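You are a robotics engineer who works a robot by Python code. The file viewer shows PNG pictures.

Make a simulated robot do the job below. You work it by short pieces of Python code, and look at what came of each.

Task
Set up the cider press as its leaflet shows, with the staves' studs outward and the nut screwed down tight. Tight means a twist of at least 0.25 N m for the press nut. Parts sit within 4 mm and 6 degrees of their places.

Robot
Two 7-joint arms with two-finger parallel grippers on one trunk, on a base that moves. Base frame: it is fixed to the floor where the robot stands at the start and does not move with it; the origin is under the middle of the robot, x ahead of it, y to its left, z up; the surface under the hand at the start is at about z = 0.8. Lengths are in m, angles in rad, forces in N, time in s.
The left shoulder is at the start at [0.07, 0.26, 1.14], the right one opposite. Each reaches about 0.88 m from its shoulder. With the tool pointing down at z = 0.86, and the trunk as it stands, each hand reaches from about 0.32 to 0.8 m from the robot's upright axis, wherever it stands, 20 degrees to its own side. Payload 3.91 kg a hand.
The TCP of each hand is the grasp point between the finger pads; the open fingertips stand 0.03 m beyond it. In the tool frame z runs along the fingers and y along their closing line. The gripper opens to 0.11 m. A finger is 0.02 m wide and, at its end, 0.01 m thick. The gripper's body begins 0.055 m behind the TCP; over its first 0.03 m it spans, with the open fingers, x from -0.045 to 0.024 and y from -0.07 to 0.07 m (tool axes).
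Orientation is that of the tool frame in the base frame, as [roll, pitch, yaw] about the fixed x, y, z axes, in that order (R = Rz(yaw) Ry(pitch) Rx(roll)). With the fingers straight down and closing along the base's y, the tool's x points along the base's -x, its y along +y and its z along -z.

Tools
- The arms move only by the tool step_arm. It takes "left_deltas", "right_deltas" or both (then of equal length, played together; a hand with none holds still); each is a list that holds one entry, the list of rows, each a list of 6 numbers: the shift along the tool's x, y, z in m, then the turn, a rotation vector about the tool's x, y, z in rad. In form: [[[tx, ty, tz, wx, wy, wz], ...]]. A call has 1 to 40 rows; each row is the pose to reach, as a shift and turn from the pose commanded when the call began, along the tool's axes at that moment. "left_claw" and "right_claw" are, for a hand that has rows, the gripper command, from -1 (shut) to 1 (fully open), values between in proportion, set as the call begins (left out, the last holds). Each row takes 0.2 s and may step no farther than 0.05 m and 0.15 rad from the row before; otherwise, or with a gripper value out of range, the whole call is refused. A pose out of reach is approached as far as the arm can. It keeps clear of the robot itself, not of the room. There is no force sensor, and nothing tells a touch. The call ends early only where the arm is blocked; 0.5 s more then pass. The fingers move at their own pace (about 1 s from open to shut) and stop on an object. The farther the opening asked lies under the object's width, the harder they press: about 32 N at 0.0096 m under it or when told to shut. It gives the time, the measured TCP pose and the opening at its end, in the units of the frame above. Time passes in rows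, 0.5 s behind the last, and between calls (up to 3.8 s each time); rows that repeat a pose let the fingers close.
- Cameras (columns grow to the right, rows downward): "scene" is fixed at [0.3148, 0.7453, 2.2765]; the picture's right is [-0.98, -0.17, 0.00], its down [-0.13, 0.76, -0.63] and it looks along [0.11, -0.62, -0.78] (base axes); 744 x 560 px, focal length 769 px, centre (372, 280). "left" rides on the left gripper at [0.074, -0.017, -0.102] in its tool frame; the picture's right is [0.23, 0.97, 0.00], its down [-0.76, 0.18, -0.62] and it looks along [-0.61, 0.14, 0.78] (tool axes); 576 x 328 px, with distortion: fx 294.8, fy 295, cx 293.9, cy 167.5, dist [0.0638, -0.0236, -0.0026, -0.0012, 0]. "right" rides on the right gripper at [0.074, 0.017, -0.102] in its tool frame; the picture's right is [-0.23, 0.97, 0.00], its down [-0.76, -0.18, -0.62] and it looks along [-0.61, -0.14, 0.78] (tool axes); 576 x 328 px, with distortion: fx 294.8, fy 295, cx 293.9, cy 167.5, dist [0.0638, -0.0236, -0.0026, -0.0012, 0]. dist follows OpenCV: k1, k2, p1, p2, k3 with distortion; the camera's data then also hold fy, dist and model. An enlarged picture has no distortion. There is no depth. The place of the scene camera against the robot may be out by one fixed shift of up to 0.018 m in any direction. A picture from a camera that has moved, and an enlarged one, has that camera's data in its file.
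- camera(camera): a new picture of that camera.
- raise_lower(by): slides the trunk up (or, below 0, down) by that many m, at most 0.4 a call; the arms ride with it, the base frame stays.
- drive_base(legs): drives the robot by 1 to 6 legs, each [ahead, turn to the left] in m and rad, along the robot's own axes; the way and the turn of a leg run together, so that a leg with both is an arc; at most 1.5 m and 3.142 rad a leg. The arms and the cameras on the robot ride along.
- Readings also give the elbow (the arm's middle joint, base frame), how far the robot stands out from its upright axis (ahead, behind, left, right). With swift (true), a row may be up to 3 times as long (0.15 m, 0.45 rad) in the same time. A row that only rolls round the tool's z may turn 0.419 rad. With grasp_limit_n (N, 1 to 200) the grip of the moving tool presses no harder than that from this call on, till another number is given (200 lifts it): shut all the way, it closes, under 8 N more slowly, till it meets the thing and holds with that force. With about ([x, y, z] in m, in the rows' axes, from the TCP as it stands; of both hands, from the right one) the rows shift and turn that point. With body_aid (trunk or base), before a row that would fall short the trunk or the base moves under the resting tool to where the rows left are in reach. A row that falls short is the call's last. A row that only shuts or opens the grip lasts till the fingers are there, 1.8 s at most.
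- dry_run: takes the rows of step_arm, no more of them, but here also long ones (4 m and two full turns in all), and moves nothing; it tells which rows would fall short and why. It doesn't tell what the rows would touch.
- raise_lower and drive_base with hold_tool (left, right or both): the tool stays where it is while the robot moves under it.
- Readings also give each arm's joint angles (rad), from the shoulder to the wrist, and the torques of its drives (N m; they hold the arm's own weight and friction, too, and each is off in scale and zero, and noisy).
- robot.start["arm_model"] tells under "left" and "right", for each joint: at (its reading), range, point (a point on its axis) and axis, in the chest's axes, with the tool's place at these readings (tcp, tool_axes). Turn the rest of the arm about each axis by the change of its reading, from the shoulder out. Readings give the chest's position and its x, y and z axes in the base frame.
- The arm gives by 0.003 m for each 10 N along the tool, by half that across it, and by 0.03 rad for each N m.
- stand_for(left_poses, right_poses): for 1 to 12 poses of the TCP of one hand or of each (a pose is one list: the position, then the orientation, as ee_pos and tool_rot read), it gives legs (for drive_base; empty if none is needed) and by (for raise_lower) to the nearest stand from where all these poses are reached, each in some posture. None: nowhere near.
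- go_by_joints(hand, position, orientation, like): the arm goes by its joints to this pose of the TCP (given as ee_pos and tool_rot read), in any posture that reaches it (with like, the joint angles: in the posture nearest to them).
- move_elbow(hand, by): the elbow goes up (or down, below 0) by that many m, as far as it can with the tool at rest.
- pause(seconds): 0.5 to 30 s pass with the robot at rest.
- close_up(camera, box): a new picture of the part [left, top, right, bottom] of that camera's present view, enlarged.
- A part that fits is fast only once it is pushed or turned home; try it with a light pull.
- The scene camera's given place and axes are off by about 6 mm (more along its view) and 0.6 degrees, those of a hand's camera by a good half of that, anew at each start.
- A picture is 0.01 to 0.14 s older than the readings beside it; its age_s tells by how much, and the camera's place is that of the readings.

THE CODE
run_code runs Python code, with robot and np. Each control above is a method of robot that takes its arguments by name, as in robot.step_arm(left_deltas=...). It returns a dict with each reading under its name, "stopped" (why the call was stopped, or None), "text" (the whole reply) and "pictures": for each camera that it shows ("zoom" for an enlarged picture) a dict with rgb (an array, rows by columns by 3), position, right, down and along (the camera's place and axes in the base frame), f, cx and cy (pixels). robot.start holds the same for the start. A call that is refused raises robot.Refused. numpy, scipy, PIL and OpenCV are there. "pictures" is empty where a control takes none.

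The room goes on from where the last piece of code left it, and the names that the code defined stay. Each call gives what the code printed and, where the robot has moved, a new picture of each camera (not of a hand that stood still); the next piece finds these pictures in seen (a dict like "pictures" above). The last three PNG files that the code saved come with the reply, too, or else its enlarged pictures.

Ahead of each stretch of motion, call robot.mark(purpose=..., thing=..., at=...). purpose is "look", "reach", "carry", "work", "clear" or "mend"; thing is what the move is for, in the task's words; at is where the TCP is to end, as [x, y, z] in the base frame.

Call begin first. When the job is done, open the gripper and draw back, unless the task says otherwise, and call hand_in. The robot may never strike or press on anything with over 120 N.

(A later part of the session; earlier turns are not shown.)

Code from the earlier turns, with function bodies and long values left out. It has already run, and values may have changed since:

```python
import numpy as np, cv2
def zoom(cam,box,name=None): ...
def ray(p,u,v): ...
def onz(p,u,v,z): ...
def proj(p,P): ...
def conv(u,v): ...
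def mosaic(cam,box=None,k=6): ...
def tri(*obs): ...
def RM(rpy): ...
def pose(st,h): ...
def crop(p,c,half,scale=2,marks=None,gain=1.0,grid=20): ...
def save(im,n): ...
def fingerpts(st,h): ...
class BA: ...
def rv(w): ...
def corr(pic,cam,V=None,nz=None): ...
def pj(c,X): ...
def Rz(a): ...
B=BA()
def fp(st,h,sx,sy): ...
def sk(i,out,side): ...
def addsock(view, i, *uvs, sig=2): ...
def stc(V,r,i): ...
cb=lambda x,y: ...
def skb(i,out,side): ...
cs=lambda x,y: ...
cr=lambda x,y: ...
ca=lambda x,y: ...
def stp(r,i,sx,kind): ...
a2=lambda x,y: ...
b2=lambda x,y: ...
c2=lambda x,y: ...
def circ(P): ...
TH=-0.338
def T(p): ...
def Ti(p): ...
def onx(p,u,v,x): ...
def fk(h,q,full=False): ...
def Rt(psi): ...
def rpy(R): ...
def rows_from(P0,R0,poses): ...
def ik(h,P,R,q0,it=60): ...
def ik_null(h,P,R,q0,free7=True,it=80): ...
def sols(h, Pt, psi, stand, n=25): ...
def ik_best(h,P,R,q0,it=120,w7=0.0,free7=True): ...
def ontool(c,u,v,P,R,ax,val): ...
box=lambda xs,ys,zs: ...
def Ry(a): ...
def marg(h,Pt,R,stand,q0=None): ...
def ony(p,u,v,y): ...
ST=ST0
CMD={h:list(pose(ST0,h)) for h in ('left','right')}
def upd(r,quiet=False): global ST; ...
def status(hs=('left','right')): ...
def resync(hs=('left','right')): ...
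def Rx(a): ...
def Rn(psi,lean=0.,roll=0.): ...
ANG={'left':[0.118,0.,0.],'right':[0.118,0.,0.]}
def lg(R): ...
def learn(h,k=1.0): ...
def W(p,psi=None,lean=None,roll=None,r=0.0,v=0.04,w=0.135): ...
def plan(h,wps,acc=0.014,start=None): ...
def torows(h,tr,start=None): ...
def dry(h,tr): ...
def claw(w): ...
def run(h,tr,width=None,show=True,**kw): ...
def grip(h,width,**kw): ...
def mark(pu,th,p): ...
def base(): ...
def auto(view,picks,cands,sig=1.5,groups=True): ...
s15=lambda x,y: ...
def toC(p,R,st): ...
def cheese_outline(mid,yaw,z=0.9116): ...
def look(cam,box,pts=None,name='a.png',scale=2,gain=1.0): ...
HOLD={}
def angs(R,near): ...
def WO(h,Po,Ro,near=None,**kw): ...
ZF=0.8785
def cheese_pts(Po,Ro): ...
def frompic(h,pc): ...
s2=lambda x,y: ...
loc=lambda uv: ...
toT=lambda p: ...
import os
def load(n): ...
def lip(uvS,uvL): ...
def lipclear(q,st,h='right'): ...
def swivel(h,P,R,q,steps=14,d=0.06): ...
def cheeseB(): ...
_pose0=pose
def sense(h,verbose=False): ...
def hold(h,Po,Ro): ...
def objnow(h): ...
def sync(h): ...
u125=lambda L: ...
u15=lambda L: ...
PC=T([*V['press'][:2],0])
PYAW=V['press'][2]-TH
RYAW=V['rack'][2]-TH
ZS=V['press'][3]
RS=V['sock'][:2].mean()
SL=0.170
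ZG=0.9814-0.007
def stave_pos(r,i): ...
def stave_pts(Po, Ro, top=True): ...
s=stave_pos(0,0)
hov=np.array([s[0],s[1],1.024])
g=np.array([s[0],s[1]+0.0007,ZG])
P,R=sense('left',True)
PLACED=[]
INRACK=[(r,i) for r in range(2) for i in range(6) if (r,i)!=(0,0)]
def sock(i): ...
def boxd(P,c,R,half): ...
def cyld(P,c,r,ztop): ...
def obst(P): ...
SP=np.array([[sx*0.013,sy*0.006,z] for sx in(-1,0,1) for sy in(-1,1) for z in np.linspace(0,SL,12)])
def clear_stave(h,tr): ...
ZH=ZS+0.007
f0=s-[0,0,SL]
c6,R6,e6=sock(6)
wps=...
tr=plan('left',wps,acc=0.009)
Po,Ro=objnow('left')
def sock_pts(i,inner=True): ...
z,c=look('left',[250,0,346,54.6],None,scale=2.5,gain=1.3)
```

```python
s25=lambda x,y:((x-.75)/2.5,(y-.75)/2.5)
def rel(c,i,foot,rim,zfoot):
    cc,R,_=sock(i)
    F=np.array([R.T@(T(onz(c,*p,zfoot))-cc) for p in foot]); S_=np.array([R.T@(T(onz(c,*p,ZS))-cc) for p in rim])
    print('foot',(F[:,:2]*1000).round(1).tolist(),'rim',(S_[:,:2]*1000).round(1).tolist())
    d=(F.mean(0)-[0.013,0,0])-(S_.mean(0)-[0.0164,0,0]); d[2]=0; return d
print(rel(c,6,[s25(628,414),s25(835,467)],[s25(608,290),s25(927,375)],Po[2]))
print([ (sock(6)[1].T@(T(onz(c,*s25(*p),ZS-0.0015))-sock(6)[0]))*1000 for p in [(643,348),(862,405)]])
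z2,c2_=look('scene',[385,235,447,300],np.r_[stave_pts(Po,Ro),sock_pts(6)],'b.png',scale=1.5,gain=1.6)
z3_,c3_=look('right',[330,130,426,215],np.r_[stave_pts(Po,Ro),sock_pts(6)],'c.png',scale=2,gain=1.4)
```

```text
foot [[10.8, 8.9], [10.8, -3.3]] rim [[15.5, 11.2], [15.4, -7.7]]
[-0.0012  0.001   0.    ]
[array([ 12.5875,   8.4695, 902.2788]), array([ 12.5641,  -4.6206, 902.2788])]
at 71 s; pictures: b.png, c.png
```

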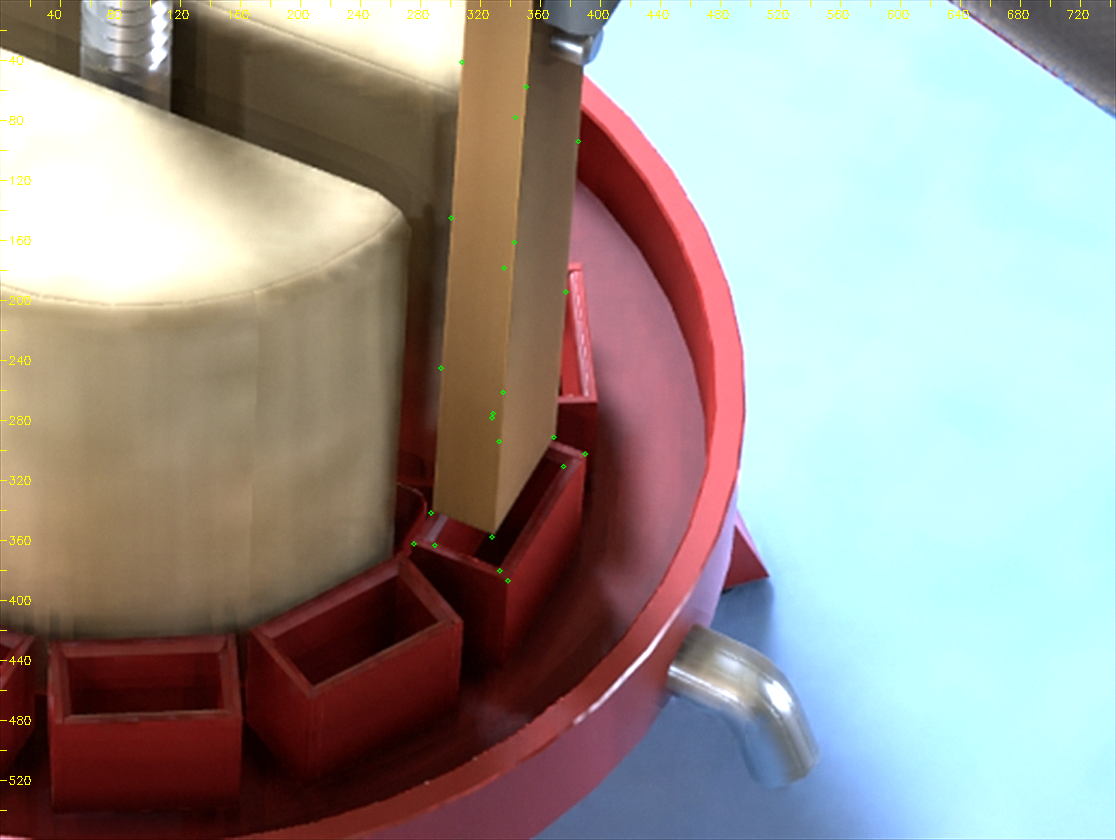

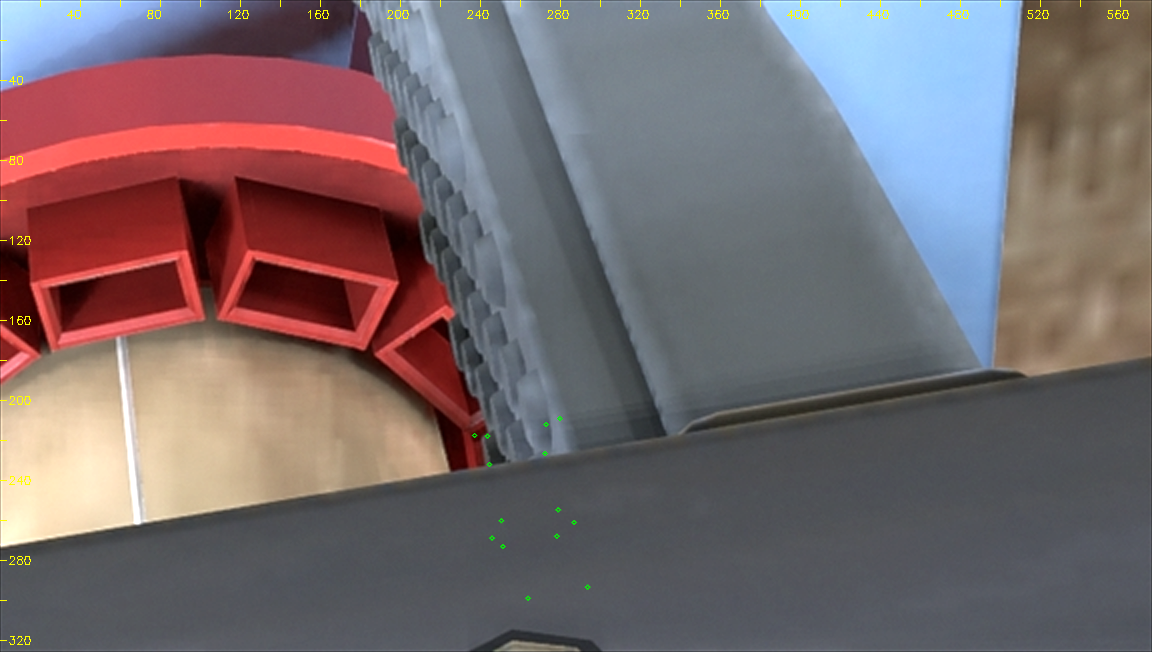

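```python
Mt=mosaic('left',[250,0,380,60],k=4); save(crop(Mt,(260,120),(130,110),4,gain=1.3),'c.png')
print(T(onz(c,*s25(927,375),ZS)), Mt['cx'],Mt['cy'],proj(corr(Mt,'left'),onz(c,*s25(927,375),ZS)))
hold('left',np.array([c6[0]+0.001,c6[1]+0.0009,Po[2]+0.0012]),Ro); sync('left')
wps=[WO('left',c6+[0,0,ZS+0.004],R6,v=0.004,r=0.001),WO('left',c6+[0,0,ZS-0.004],R6,v=0.004),WO('left',c6+[0,0,ZF-0.0005],R6,v=0.007)]
tr=plan('left',wps,acc=0.004)
mark('work','stave',wps[-1]['p']); run('left',tr)
Po,Ro=objnow('left'); print(Po-c6,lg(Ro@R6.T))
z,c=look('left',[250,0,346,54.6],None,scale=2,gain=1.3)
z2,c2_=look('scene',[385,215,447,300],np.r_[stave_pts(c6+[0,0,ZF],R6),sock_pts(6)],'b.png',scale=1.5,gain=1.6)
```

```text
[ 0.5027 -0.2308  0.9038] 175.5999999999999 670.0 [[246.3599 114.8576]]
pic-reading [1.  1.7 0.4] [-0.   0.3  0.1]
8 rows
left T [ 0.5109 -0.2172  1.0397] err mm [-0.4 -1.   0.4] mrad [ 3.   4.2 -0.5] w 0.011 q [ 1.92 -0.   -1.96  1.92 -1.09  0.21 -1.31] tau [15.94, 1.14, 7.97, -1.07, 0.01, -0.07, 0.04]
t 72.9 base [-0.0045, -0.2928, -0.22] chest [-0.0061, -0.2949, 1.2861]
[-0.0011  0.0001  0.8786] [ 0.0016  0.0044 -0.0004]
at 73 s; pictures: scene, left, c.png, a.png, b.png
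```

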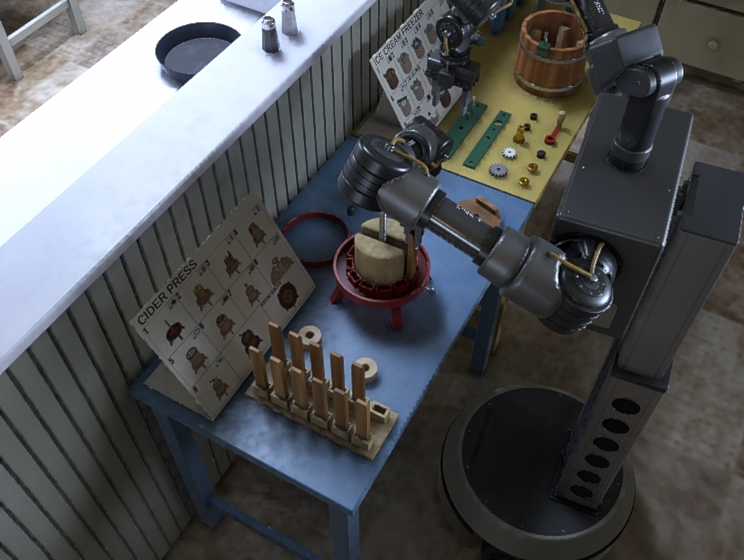

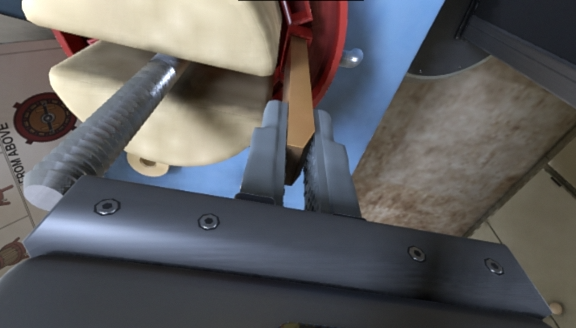

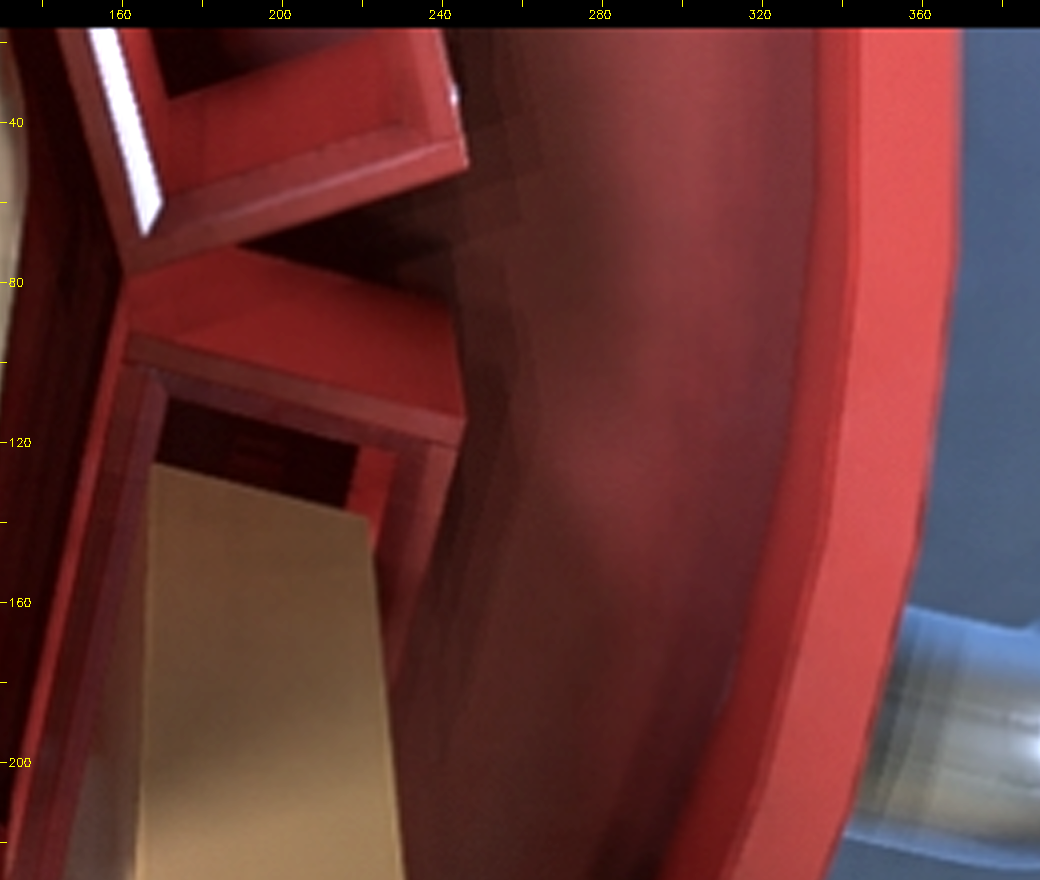

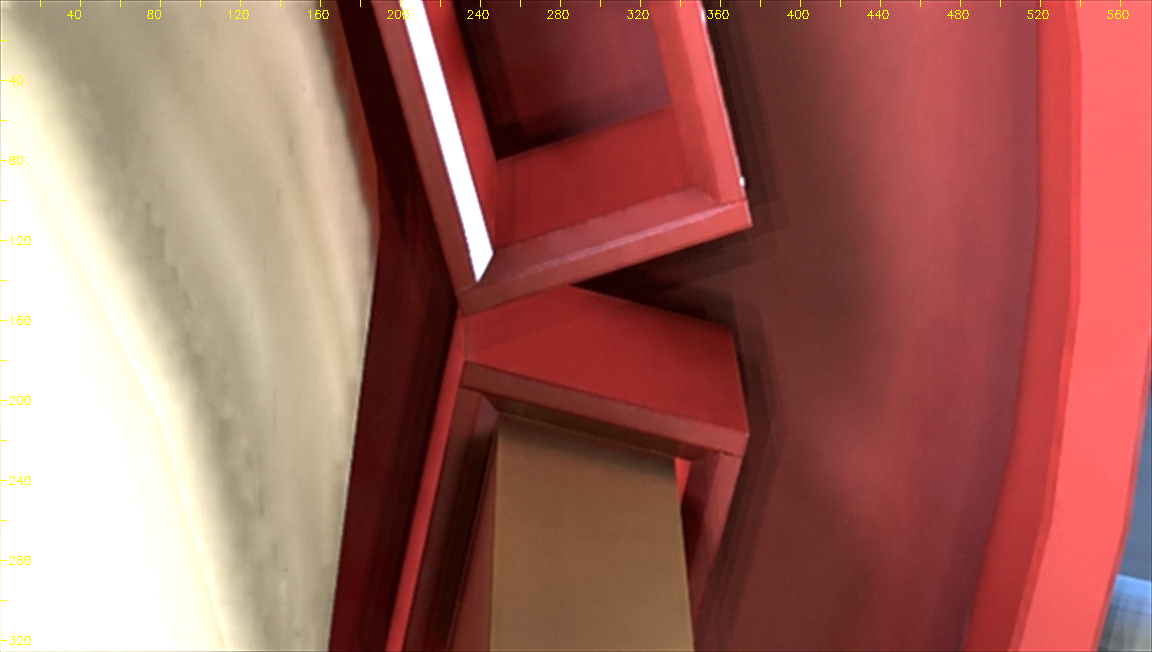

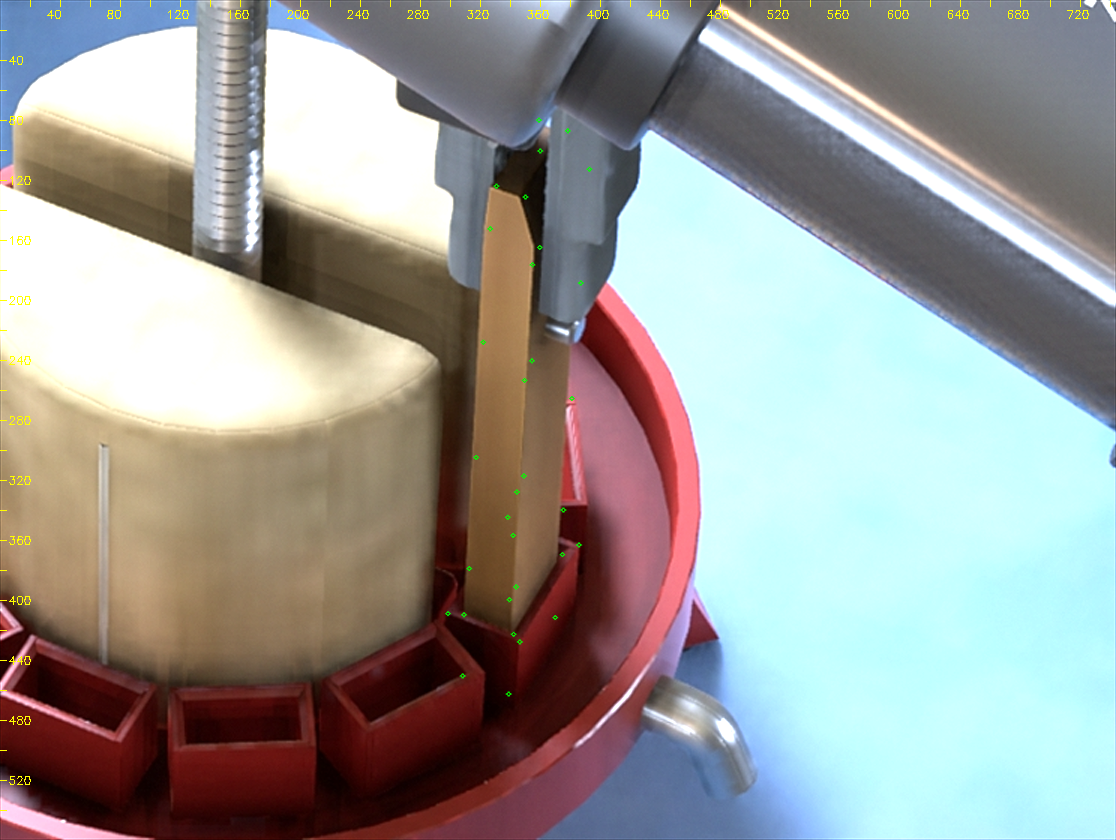

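```python
p=T(CMD['left'][0]); mark('work','stave',p)
run('left',plan('left',[W(p-[0,0,0.0035],v=0.003)])); print(objnow('left')[0]-c6)
run('left',plan('left',[W(p+[0,0,0.0035],v=0.004)])); print(objnow('left')[0]-c6)
z2,c2_=look('scene',[385,215,447,300],np.r_[stave_pts(c6+[0,0,ZF],R6),sock_pts(6)],'b.png',scale=1.5,gain=1.6)
```

```text
2 rows
left T [ 0.5092 -0.2173  1.0401] err mm [-2.1 -0.5  4.3] mrad [-0.  -5.5 -1.6] w 0.011 q [ 1.92 -0.01 -1.96  1.93 -1.09  0.2  -1.3 ] tau [14.1, 0.3, 6.74, -0.54, 0.48, 0.07, 0.05]
t 73.7 base [-0.0045, -0.2928, -0.22] chest [-0.0077, -0.2962, 1.2858]
[-0.0011 -0.0006  0.8782]
2 rows
left T [ 0.51   -0.2148  1.042 ] err mm [-0.5  1.5 -0.8] mrad [ 3.   4.2 -0.5] w 0.011 q [ 1.92 -0.   -1.95  1.92 -1.09  0.22 -1.31] tau [18.1, 2.17, 9.21, -1.31, 0.15, -0.4, 0.06]
t 74.6 base [-0.0045, -0.2928, -0.22] chest [-0.0067, -0.2953, 1.2857]
[-0.0013  0.001   0.8815]
at 75 s; pictures: scene, b.png
```

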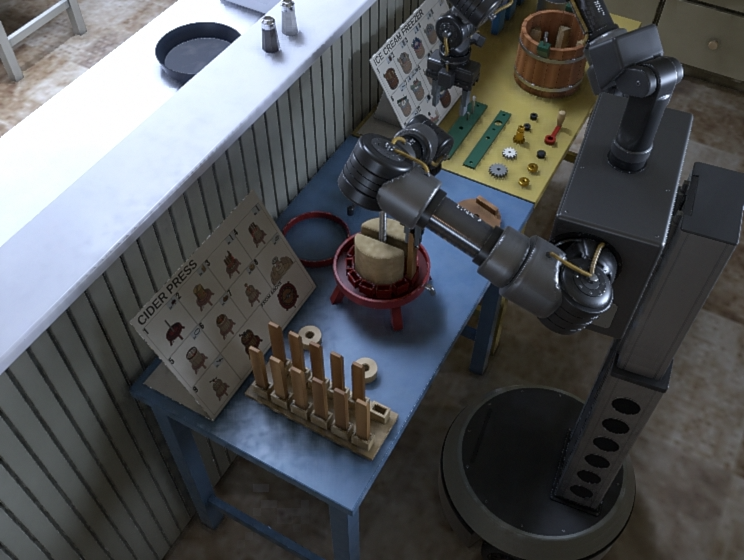

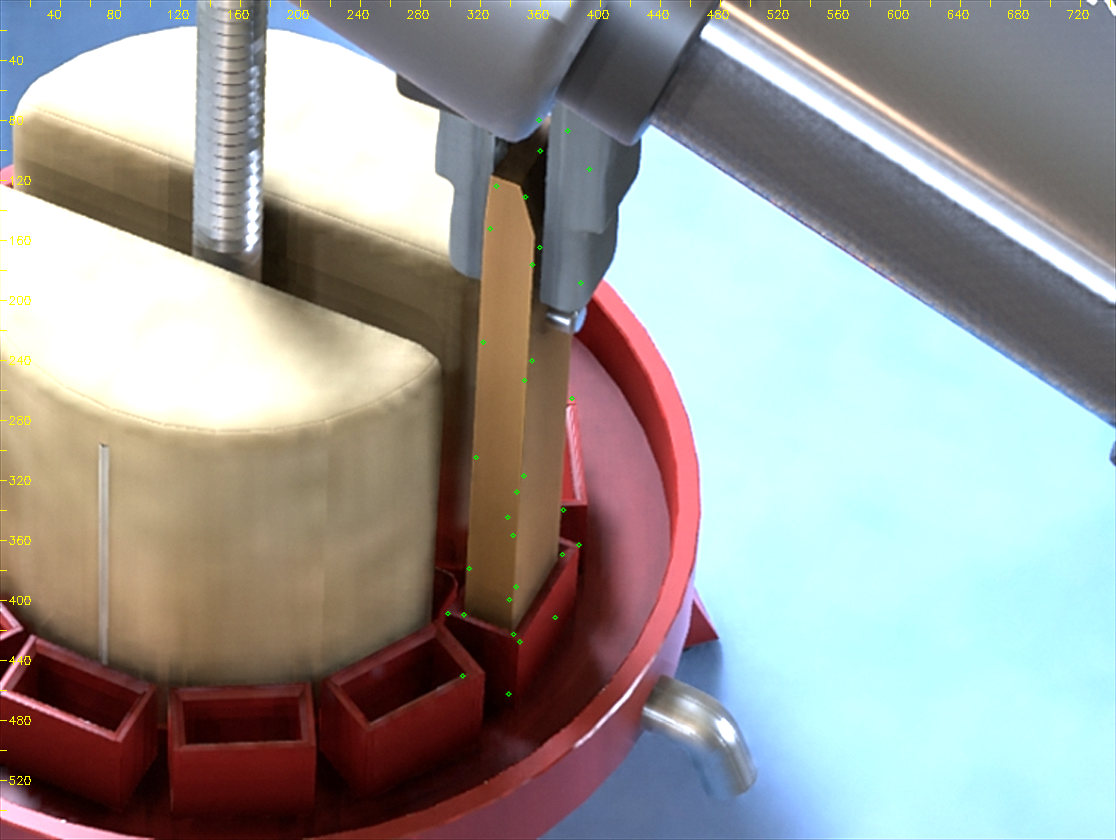

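```python
run('left',plan('left',[W(p-[0,0,0.0005],v=0.004)]),show=False)
mark('clear','stave',p); grip('left',0.036); PLACED.append(6)
from scipy.ndimage import gaussian_filter, map_coordinates
def edgefit(c,img,segs,R,rng_=0.0045,signed=None,step=0.00015):
    g=[gaussian_filter(img[...,k].astype(float),1.0,order=o) for k in range(img.shape[2]) for o in ((0,1),(1,0))]
    P=[];D=[]
    for a,b in segs:
        n=max(3,int(np.linalg.norm(b-a)/0.0006)); P+=[a+(b-a)*t for t in np.linspace(.08,.92,n)]; D+=[(b-a)/np.linalg.norm(b-a)]*n
    P=np.array(P);D=np.array(D); pr=lambda X:proj(c,X@Rz(TH).T)
    U=pr(P); Tn=pr(P+D*1e-4)-U; Tn/=np.linalg.norm(Tn,axis=1)[:,None]; N=Tn[:,::-1]*[1,-1]
    Jx=(pr(P+R[:,0]*1e-3)-U)*1e3; Jy=(pr(P+R[:,1]*1e-3)-U)*1e3
    xs=np.arange(-rng_,rng_+1e-9,step); X,Y=np.meshgrid(xs,xs,indexing='ij')
    Q=U[None,None]+X[...,None,None]*Jx+Y[...,None,None]*Jy; s=0
    for k in range(img.shape[2]):
        v=map_coordinates(g[2*k],[Q[...,1],Q[...,0]],order=1)*N[:,0]+map_coordinates(g[2*k+1],[Q[...,1],Q[...,0]],order=1)*N[:,1]; s=s+v*v
    sc=np.sqrt(np.sqrt(s)).mean(-1); j=np.unravel_index(sc.argmax(),sc.shape); d=np.array([xs[j[0]],xs[j[1]],0])
    far=(np.hypot(X-d[0],Y-d[1])>0.0009); return d,round(float(sc.max()/sc[far].max()),2),pr(P+R@d)
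def rimsegs(i,sgn=1):
    segs=[]
    for j,full in ((i,False),(i+sgn,True)):
        cc,R,_=sock(j); f=lambda x,y,z:cc+R@np.array([x*sgn,y,0])+[0,0,z]
        for hx,hy,z in ((0.0165,0.0094,ZS),(0.0150,0.0079,ZS),(0.0135,0.0065,ZS-0.0015)):
            if full: segs+=[(f(-hx,-hy,z),f(-hx,hy,z)),(f(-hx,-hy,z),f(-0.006,-hy,z)),(f(-hx,hy,z),f(-0.006,hy,z))]
            else: segs+=[(f(hx,-hy,z),f(hx,hy,z)),(f(hx,-hy,z),f(0.008,-hy,z)),(f(hx,hy,z),f(0.0,hy,z))]
    return segs
def footsegs(Po,Ro,sgn=1):
    f=lambda x,y,z:Po+Ro@np.array([x*sgn,y,z]); hx=0.013; hy=0.006
    return [(f(hx,-hy,0),f(hx,hy,0))]*2+[(f(hx,-hy*sgn,0),f(hx,-hy*sgn,0.025)),(f(hx,hy*sgn,0),f(0.0,hy*sgn,0))]
def measure(c,i,Po,Ro,sgn=1,name='a.png'):
    rgb=c['rgb'].astype(float); R=sock(i)[1]
    d1,q1,u1=edgefit(c,np.log(rgb[...,:1]+12)*60,rimsegs(i,sgn),R)
    d2,q2,u2=edgefit(c,((rgb[...,1]+2)/(rgb[...,0]+8))[...,None]*200,footsegs(Po,Ro,sgn),R)
    foot=Po+R@(d2-d1); off=R.T@(foot-sock(i)[0])
    print('rim shift',(d1[:2]*1e3).round(1),q1,'foot shift',(d2[:2]*1e3).round(1),q2,'=> foot off socket (local mm)',(off[:2]*1e3).round(1),'height',round((foot[2]-ZS)*1e3,1))
    save(crop(c,(300,163),(130,163),2.5,np.r_[u1[::4],u2[::4]],gain=1.4,grid=0),name); return foot
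print([f for f in sorted(os.listdir('pics'))[-40:] if f.endswith('png')])
```

```text
1 rows
left T [ 0.5103 -0.2165  1.0398] err mm [-0.8 -0.2  1. ] mrad [ 3.   4.2 -0.5] w 0.0363 q [ 1.92 -0.   -1.96  1.92 -1.09  0.21 -1.31] tau [17.69, 2.85, 9.08, -0.86, 0.16, -0.18, 0.06]
t 75.9 base [-0.0045, -0.2928, -0.22] chest [-0.0065, -0.2955, 1.2857]
['255_right.png', '255_scene.png', '256_zoom.png', '257_zoom.png', '258_left.png', '259_zoom.png', '260_left.png', '261_left.png', '263_left.png', '264_zoom.png', '265_zoom.png', '266_left.png', '266_right.png', '266_scene.png', '268_left.png', '270_left.png', '271_zoom.png', '272_left.png', '272_right.png', '272_scene.png']
at 76 s; pictures: scene, left
```

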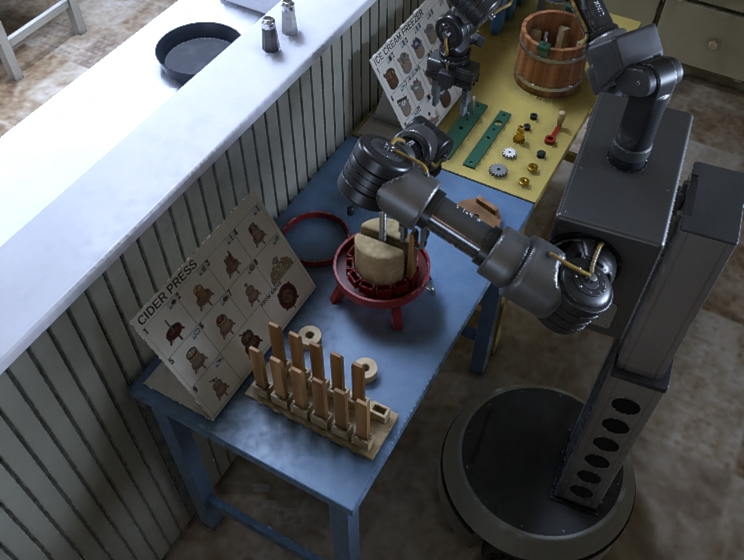

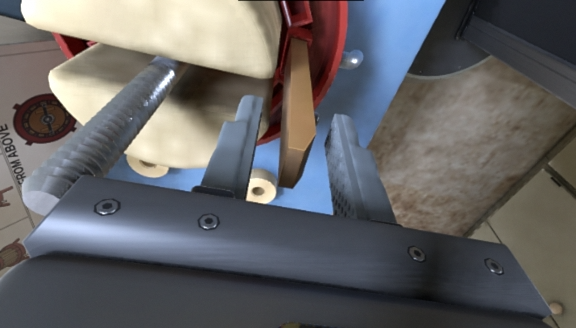

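```python
measure(corr(Mt,'left'),6,c6+[0.0016,0.0003,0.911],R6)
def handpts(w,h='left'):
    g=lambda xs,ys,zs:[[x,y,z] for x in xs for y in ys for z in zs]
    s=-1 if h=='left' else 1
    return np.array(g([-.01,0,.01],[-w/2-.01,-w/2,w/2,w/2+.01],[.03,.016,.003])+g([-.012,0,.012],[-w/2-.016,-w/2,w/2,w/2+.016],[0,-.014,-.028,-.042])+g(np.linspace(-.024,.024,5),np.linspace(-.056,.056,10),[-.055,-.08])+g([-.045,-.035],[-.015,0,.015],[-.061])+g([.06,.08,.1],[s*.017-.021,s*.017,s*.017+.021],[-.092]))
def clear_hand(h,tr,w):
    H=handpts(w,h); return [obst((p+H@R.T)@Rz(TH)) for p,R,a in tr]
def plan_pick(r,i,psi=np.pi):
    s=stave_pos(r,i); g=np.array([s[0],s[1]+0.0005,ZG]); p0=T(CMD['left'][0]); top=np.array([g[0],g[1],1.06])
    for zc in (1.105,1.12,1.135,1.15):
        a=p0.copy(); a[2]=zc
        m=a+(top-a)*0.55; m[2]=zc
        wps=[W(a,v=0.02,r=0.022),W(m,ANG['left'][0]+(psi+RYAW-ANG['left'][0])*0.62,0,0,r=0.05,v=0.045,w=0.145),W(top,psi+RYAW,0,0,r=0.022,v=0.04,w=0.145),W(g,v=0.015)]
        tr=plan('left',wps,acc=0.011); cl=clear_hand('left',tr,0.038)
        free=[c[1] for c,(p,_,_) in zip(cl,tr) if np.linalg.norm((T(p)-p0)[:2])>0.006 and np.linalg.norm((T(p)-g)[:2])>0.006]
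        if min(free)>=0.018: break
    print('pick',r,i,'rows',len(tr),'zc',zc,'min clear',min(free)); return tr,g,s
tr,g,s=plan_pick(0,1); print(dry('left',tr),clear_hand('left',tr,0.038))
```

```text
rim shift [-1.1  1.9] 1.21 foot shift [-1.5  1.2] 1.5 => foot off socket (local mm) [-0.7  0.9] height 7.2
pick 0 1 rows 21 zc 1.105 min clear 0.028
every row is in reach [('s6', 0.012), ('s6', 0.012), ('s6', 0.012), ('s6', 0.023), ('s6', 0.028), ('s6', 0.039), ('s6', 0.057), ('s6', 0.077), ('s6', 0.098), ('s6', 0.122), ('r01', 0.125), ('r01', 0.096), ('r01', 0.071), ('r01', 0.057), ('r01', 0.043), ('r01', 0.027), ('r01', 0.014), ('r01', 0.009), ('r01', 0.009), ('r01', 0.009), ('r01', 0.009)]
at 76 s; pictures: scene, a.png
```

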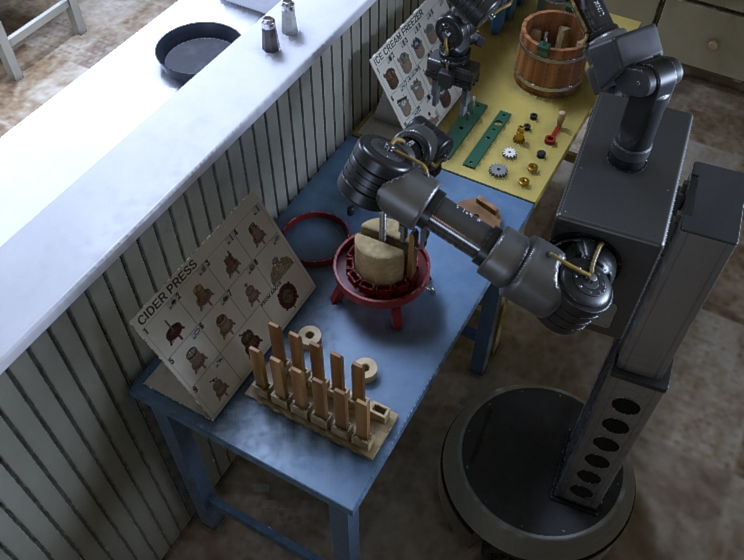

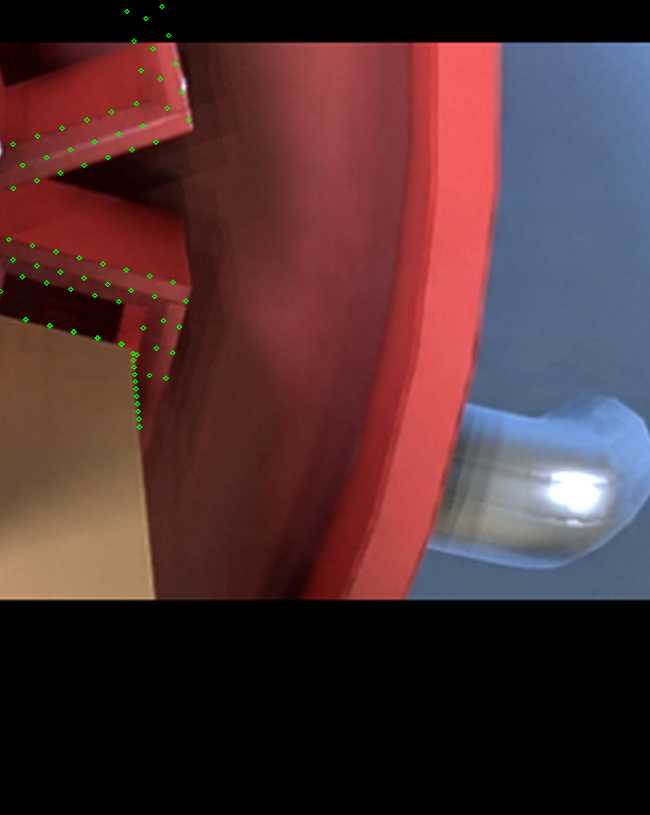

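```python
ZFOOT=0.8128; SL=0.1686
def do_pick(r,i,psi=np.pi):
    sync('left'); tr,g,s=plan_pick(r,i,psi); d=dry('left',tr)
    assert 'every row' in d, d
    mark('reach','stave',g); run('left',tr,width=0.04,show=False)
    P,R=sense('left'); e=T(P)-g; print('at stave, err mm',(e*1e3).round(1),'q',np.round(ST['left_joint angles'],2))
    assert np.abs(e).max()<0.005
    if np.abs(e[:2]).max()>0.0028: sync('left'); run('left',plan('left',[W(g,psi+RYAW,0,0,v=0.004)]),show=False)
    grip('left',0.0,show=False); print('width',ST['left_width']); assert 0.009<ST['left_width']<0.013
    f0=np.array([s[0],s[1],ZFOOT]); hold('left',f0,Rz(RYAW)); INRACK.remove((r,i)); return f0
def plan_carry(f0,k,psi_end):
    c,Rk,e=sock(k); t=Rk[:,0]*(0 if (k+1)%12 in PLACED else 1); best=None; a0=ANG['left'][0]
    def wo(P,fr,**kw):
        w=WO('left',P,Rk,near=psi_end,**kw); dpsi=(w['a'][0]-a0)*(1-fr)
        return WO('left',P,Rz(-dpsi)@Rk,near=w['a'][0]-dpsi,**kw)
    lift=WO('left',f0+[0,0,0.052],Rz(RYAW),r=0.011,v=0.016)
    end=[wo(c+e*0.014+t*0.004+[0,0,0.94],1,r=0.012,v=0.025),wo(c+[0,0,ZH],1,v=0.012)]
    A=c+e*0.032+t*0.008
    vias=[None]+[PC+rad*np.array([np.cos(a),np.sin(a),0]) for rad in (0.05,0.125) for a in np.arange(0,6.28,np.pi/6)]
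    for zc in (0.965,1.025,1.08,1.115):
        for via in vias:
            out=np.array([f0[0]+(A[0]-f0[0])*0.15,f0[1]-0.12,min(zc,0.95+(zc-0.95)*0.55)])
            pts_=[out]+([] if via is None else [via+[0,0,zc]])+[A+[0,0,zc]]
            if via is None and zc>1.0: pts_.insert(1,out+(A+[0,0,zc]-out)*0.35); pts_[1][2]=zc
            L=np.cumsum([np.linalg.norm(b-a) for a,b in zip([f0+[0,0,0.052]]+pts_[:-1],pts_)])
            if best is not None and L[-1]+zc>best[0]: continue
            wps=[lift]+[wo(P,l/L[-1],r=0.05 if j<len(pts_)-1 else 0.02,v=0.045,w=0.145) for j,(P,l) in enumerate(zip(pts_,L))]+end
            tr=plan('left',wps,acc=0.011); cs_=clear_stave('left',tr); ch=clear_hand('left',tr,0.012)
            feet=[T(p+R@HOLD['left'][0]) for p,R,a in tr]
            sel=[j for j,f in enumerate(feet) if np.linalg.norm((f-f0)[:2])>0.02 and not(np.linalg.norm((f-c)[:2])<0.03 and f[2]<1.0)]
            m=min(min(cs_[j][1],ch[j][1]) for j in sel)
            if m>=0.018: best=(L[-1]+zc,tr,zc,via,m,wps[-1]['p'],cs_[-7:])
    print('carry',k,'rows',len(best[1]),'zc',best[2],'via',best[3],'clear',best[4],best[6]); return best[1],best[5]
def do_carry(f0,k,psi_end,sgn=1):
    sync('left'); tr,pe=plan_carry(f0,k,psi_end); d=dry('left',tr); assert 'every row' in d, d
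    mark('carry','stave',pe); run('left',tr)
    return check(k,sgn)
def check(k,sgn=1):
    global Po,Ro
    Po,Ro=objnow('left'); print('by readings',((sock(k)[1].T@(Po-sock(k)[0]))[:2]*1e3).round(1),'tilt',(lg(Ro@sock(k)[1].T)*1e3).round(1))
    c=corr(zoom('left',[250,0,346,54.6]),'left'); return measure(c,k,Po,Ro,sgn)
f0=do_pick(0,1); foot=do_carry(f0,7,np.radians(122))
```

```text
pick 0 1 rows 21 zc 1.105 min clear 0.028
at stave, err mm [-1.5 -0.3 -0.6] q [ 1.83  0.85 -2.17  2.16 -1.15 -0.07 -0.44]
width 0.0111
pic-reading [0.1 0.5 0.3] [3.  0.6 0.3]
carry 7 rows 18 zc 0.965 via [ 0.4607 -0.2124  0.    ] clear 0.024 [('s6', 0.024), ('s6', 0.024), ('s6', 0.03), ('pomace', 0.019), ('pomace', 0.012), ('pomace', 0.007), ('pomace', 0.005)]
18 rows
left T [ 0.5194 -0.2514  1.0711] err mm [-1.3  0.6 -0.5] mrad [-2.1 -1.   1.5] w 0.011 q [ 1.98 -0.08 -1.92  1.83 -1.09  0.3  -0.79] tau [17.56, 3.5, 9.03, -1.7, 0.09, -0.11, 0.07]
t 85.4 base [-0.0045, -0.2928, -0.22] chest [-0.0067, -0.2951, 1.2881]
by readings [-0.4  0.5] tilt [-1.5 -1.7  2.1]
rim shift [-0.   2.1] 1.25 foot shift [-0.5  2.7] 1.4 => foot off socket (local mm) [-0.8  1.1] height 6.2
at 85 s; pictures: scene, left, a.png
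```

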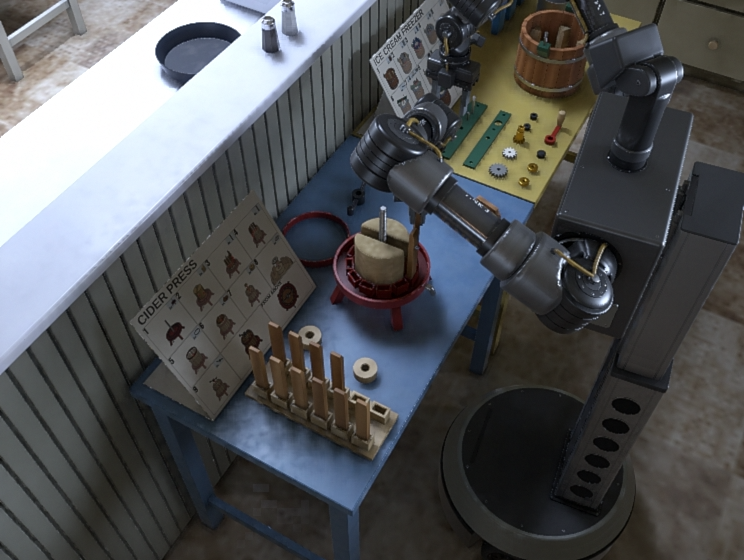

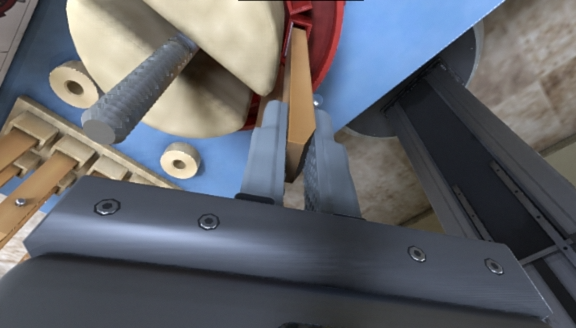

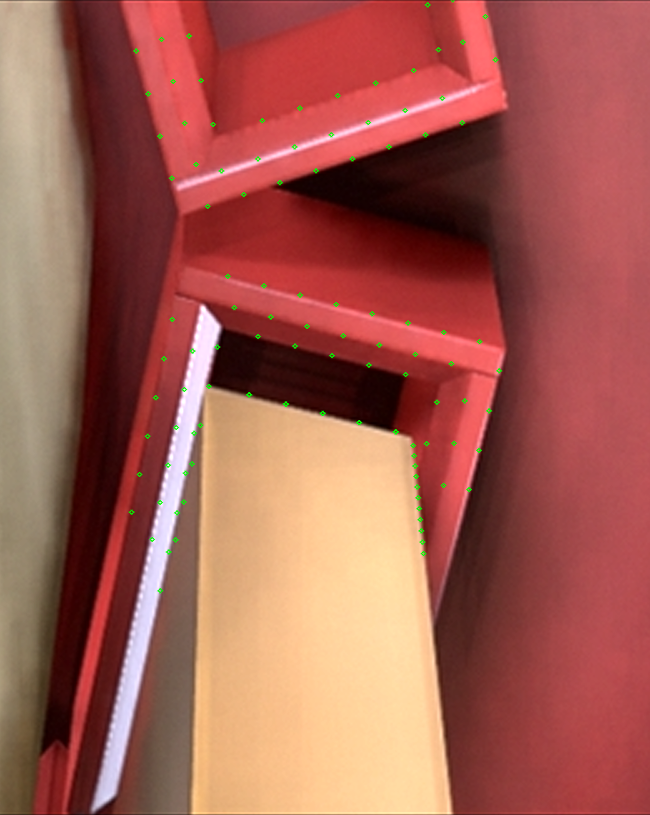

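```python
def do_insert(k,foot):
    c,Rk,e=sock(k); hold('left',foot,Ro); sync('left')
    wps=[WO('left',c+[0,0,ZS+0.004],Rk,v=0.004,r=0.001),WO('left',c+[0,0,ZS-0.006],Rk,v=0.005)]
    mark('work','stave',WO('left',c+[0,0,ZF],Rk)['p']); run('left',plan('left',wps,acc=0.004),show=False)
    P1,R1_=objnow('left'); print('mouth: foot',((P1-c-[0,0,ZS-0.006])*1e3).round(1))
    assert P1[2]<ZS-0.0035,'did not enter'
    run('left',plan('left',[WO('left',c+[0,0,ZF-0.0015],Rk,v=0.009)],acc=0.006),show=False)
    P1,R1_=objnow('left'); print('home: foot',((P1-c-[0,0,ZF])*1e3).round(1),'tilt',(lg(R1_@Rk.T)*1e3).round(1))
    assert abs(P1[2]-ZF)<0.002,'not home'
    mark('clear','stave',T(CMD['left'][0])); grip('left',0.04,show=False); PLACED.append(k)
do_insert(7,foot)
f0=do_pick(0,2); foot=do_carry(f0,8,np.radians(152))
```

```text
pic-reading [ 2.7  1.2 -0.5] [ 0.4 -0.1  1.1]
mouth: foot [ 0.2 -0.6  1.3]
home: foot [0.4 0.5 0.2] tilt [ 0.5 -1.4  1.2]
pick 0 2 rows 19 zc 1.105 min clear 0.025
at stave, err mm [ 2.2 -2.8 -1.5] q [ 1.85  0.76 -2.2   1.97 -1.09  0.02 -0.54]
width 0.0113
pic-reading [ 1.6 -0.3 -0.9] [ 0.8  1.3 -1.9]
carry 8 rows 24 zc 1.08 via [ 0.5424 -0.2374  0.    ] clear 0.023 [('s7', 0.028), ('pomace', 0.025), ('pomace', 0.022), ('pomace', 0.018), ('pomace', 0.012), ('pomace', 0.007), ('pomace', 0.005)]
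24 rows
left T [ 0.5482 -0.2782  1.0736] err mm [-2.5  1.6  0.7] mrad [-0.7  5.6  2. ] w 0.0112 q [ 1.99 -0.16 -1.96  1.66 -1.07  0.38 -0.34] tau [18.26, 3.39, 8.79, -2.54, 0.05, -0.07, 0.07]
t 99.9 base [-0.0045, -0.2928, -0.22] chest [-0.0065, -0.2952, 1.2882]
by readings [-3.9 -1.1] tilt [-1.2  4.4  1.7]
rim shift [-1.1  0.4] 1.24 foot shift [0.7 3. ] 1.64 => foot off socket (local mm) [-2.1  1.4] height 6.9
at 100 s; pictures: scene, left, a.png
```

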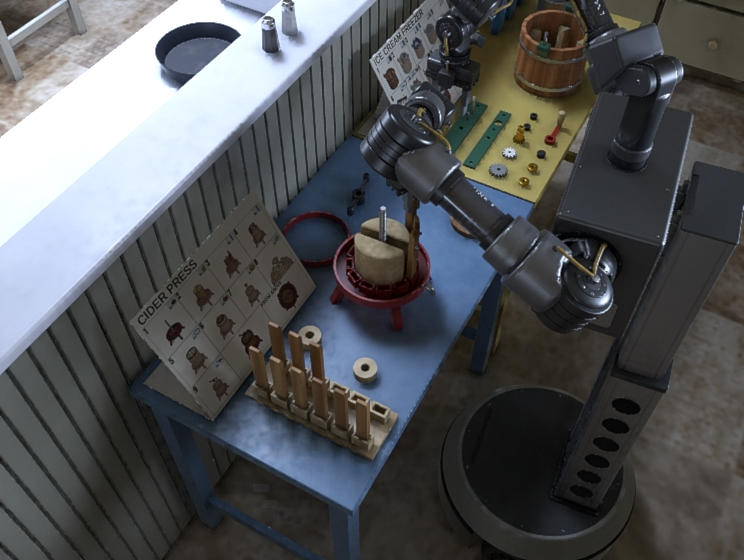

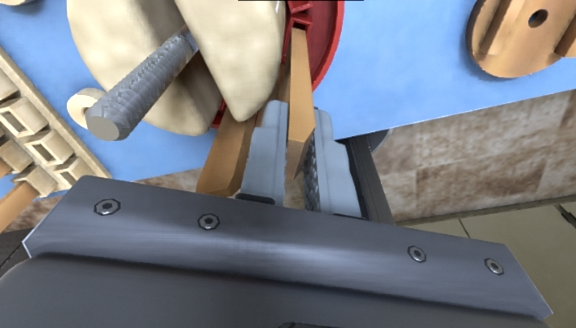

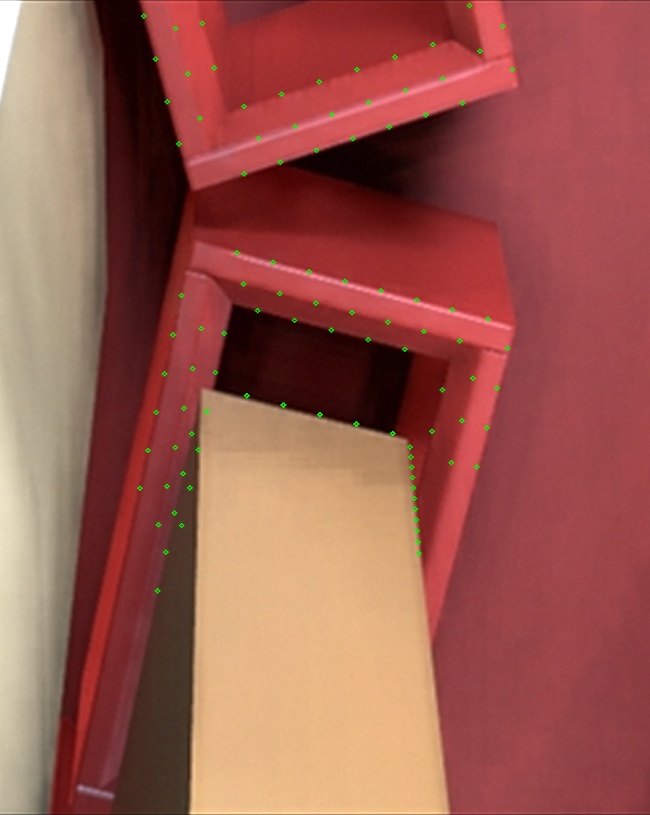

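```python
TRUE={h:[CMD[h][0].copy(),CMD[h][1].copy()] for h in CMD}; NOBS={'left':1,'right':1}
def run(h,tr,width=None,show=True,**kw):
    for k in range(0,len(tr),40):
        part=tr[k:k+40]; rows=torows(h,part); a={h+'_deltas':[rows]}
        if width is not None and k==0: a[h+'_claw']=claw(width)
        r=upd(robot.step_arm(**a,**kw)); l=np.array(rows[-1])
        TRUE[h]=[TRUE[h][0]+TRUE[h][1]@l[:3],TRUE[h][1]@rv(l[3:])]
        CMD[h]=[part[-1][0],part[-1][1]]; ANG[h]=list(part[-1][2])
        if r.get('stopped'):
            print(r['text']); TRUE[h]=list(_pose0(ST,h)); NOBS[h]=0; raise RuntimeError('stopped')
    if show: print(len(tr),'rows'); status((h,))
    return r
def observe(h):   # call in free air only
    P,R=sense(h); NOBS[h]+=1; k=max(0.2,1/NOBS[h]); e=P-TRUE[h][0]; w=lg(R@TRUE[h][1].T)
    TRUE[h]=[TRUE[h][0]+k*e,rv(k*w)@TRUE[h][1]]; return (T(e)*1e3).round(1),(T(w)*1e3).round(1)
def usetrue(h):
    CMD[h]=[TRUE[h][0].copy(),TRUE[h][1].copy()]; ANG[h]=list(angs(CMD[h][1],ANG[h][0]))
def do_pick(r,i,psi=np.pi):
    usetrue('left'); tr,g,s=plan_pick(r,i,psi); d=dry('left',tr)
    assert 'every row' in d, d
    mark('reach','stave',g); run('left',tr,width=0.04,show=False)
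    P,R=sense('left'); e=T(P)-g; print('at stave, err mm',(e*1e3).round(1),observe('left'),'q',np.round(ST['left_joint angles'],2))
    assert np.abs(e).max()<0.005
    if np.abs(e[:2]).max()>0.003: sync('left'); run('left',plan('left',[W(g,psi+RYAW,0,0,v=0.004)]),show=False)
    grip('left',0.0,show=False); print('width',ST['left_width']); assert 0.009<ST['left_width']<0.013
    f0=np.array([s[0],s[1],ZFOOT]); hold('left',f0,Rz(RYAW)); INRACK.remove((r,i))
    HOLD['left'][0][1]*=0.3
    return f0
def do_carry(f0,k,psi_end,sgn=1):
    usetrue('left'); tr,pe=plan_carry(f0,k,psi_end); d=dry('left',tr); assert 'every row' in d, d
    mark('carry','stave',pe); run('left',tr,show=False); print(observe('left'),np.round(ST['left_joint angles'],2))
    return check(k,sgn)
print(observe('left'))
do_insert(8,foot)
f0=do_pick(0,3); foot=do_carry(f0,9,np.radians(182))
```

```text
(array([-3.2,  1. , -0.1]), array([-1.2,  4.4,  1.7]))
pic-reading [-0.6  0.8 -1.5] [ 2.7 -1.4 -0.6]
mouth: foot [1.4 0.1 0.3]
home: foot [1.4 0.5 0.8] tilt [ 1.6  0.3 -7.2]
pick 0 3 rows 21 zc 1.135 min clear 0.023
at stave, err mm [ 1.5  0.3 -0.9] (array([ 1.5,  0.3, -0.9]), array([-2.7, -1. , -2.4])) q [ 1.83  0.67 -2.2   1.77 -1.07  0.11 -0.63]
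width 0.0113
pic-reading [ 1.1  1.7 -2.1] [ 1.9 -0.2 -1.1]
carry 9 rows 22 zc 1.025 via [ 0.6357 -0.2124  0.    ] clear 0.021 [('s8', 0.032), ('s8', 0.028), ('pomace', 0.024), ('pomace', 0.018), ('pomace', 0.012), ('pomace', 0.007), ('pomace', 0.005)]
(array([-0. , -0.8,  0.5]), array([ 4.5,  0.8, -6.6])) [ 1.92 -0.21 -1.94  1.43 -1.18  0.4  -0.01]
by readings [-0.2 -0.1] tilt [ 4.5  0.8 -6.6]
rim shift [0.7 1.5] 1.13 foot shift [0.7 1.8] 1.64 => foot off socket (local mm) [-0.2  0.2] height 7.5
at 114 s; pictures: scene, left, a.png
```

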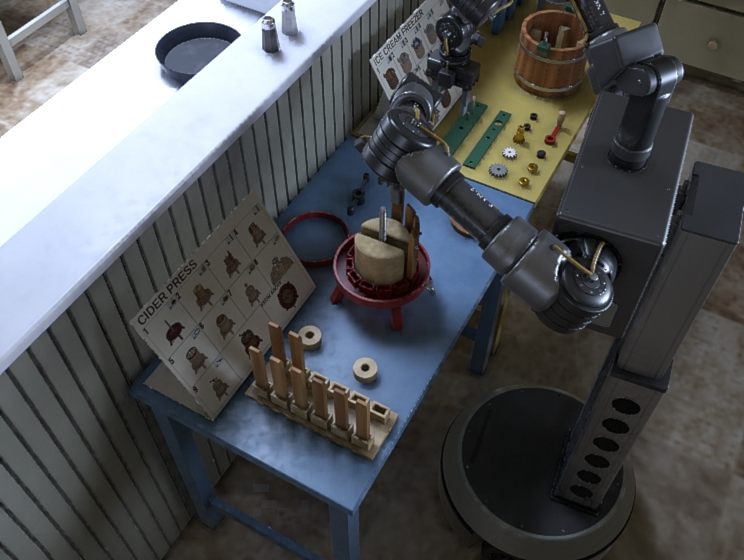

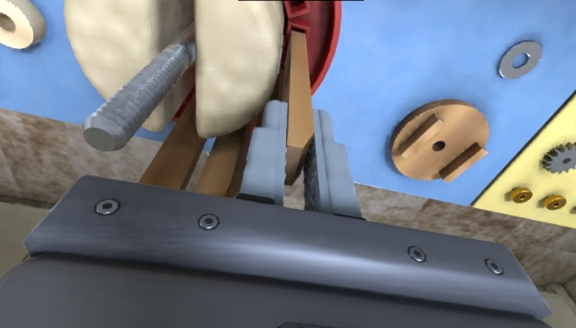

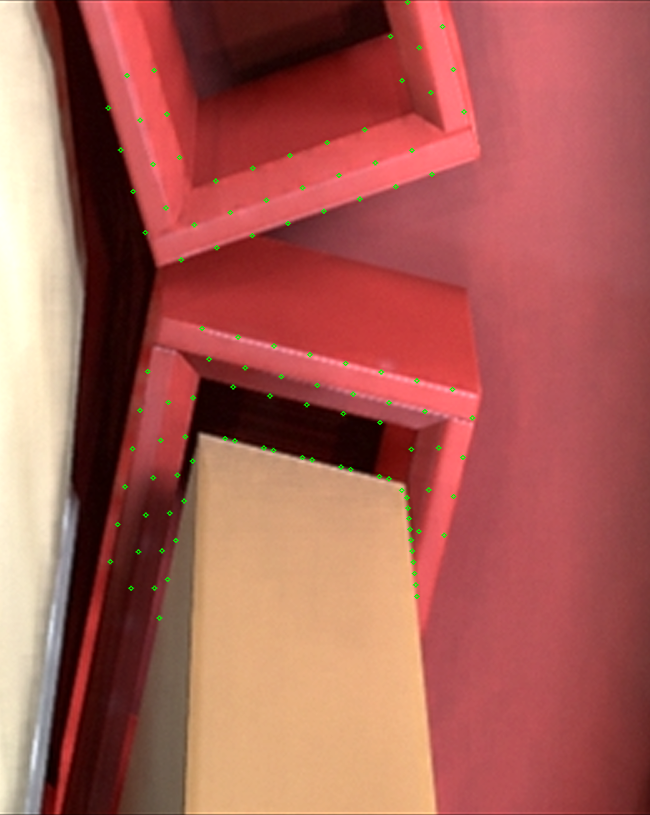

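```python
do_insert(9,foot)
f0=do_pick(0,4); foot=do_carry(f0,10,np.radians(212))
```

```text
pic-reading [ 1.1  1.8 -1. ] [ 0.6  1.1 -1.1]
mouth: foot [-0.6  0.6 -0. ]
home: foot [ 0.6 -0.3  0. ] tilt [-6.1 -3.3  1.3]
pick 0 4 rows 22 zc 1.135 min clear 0.021
at stave, err mm [ 0.7 -0.6  0.4] (array([ 0.7, -0.6,  0.4]), array([-0.5,  5.7, -5.1])) q [ 1.79  0.57 -2.18  1.53 -1.09  0.2  -0.74]
width 0.0111
pic-reading [-0.2 -0.8  0.2] [0.9 0.1 0.7]
carry 10 rows 19 zc 0.965 via [ 0.7107 -0.2124  0.    ] clear 0.025 [('pomace', 0.03), ('pomace', 0.027), ('s9', 0.032), ('pomace', 0.019), ('pomace', 0.012), ('pomace', 0.007), ('pomace', 0.005)]
(array([-1.7,  0.6, -0.5]), array([ 0.2,  2.1, -5.6])) [ 1.9  -0.22 -1.98  1.26 -1.2   0.45  0.36]
by readings [-1.4  1.6] tilt [ 0.2  2.1 -5.6]
rim shift [-0.8  0.4] 1.3 foot shift [0.1 0.9] 1.66 => foot off socket (local mm) [-0.5  2.1] height 6.5
at 127 s; pictures: scene, left, a.png
```

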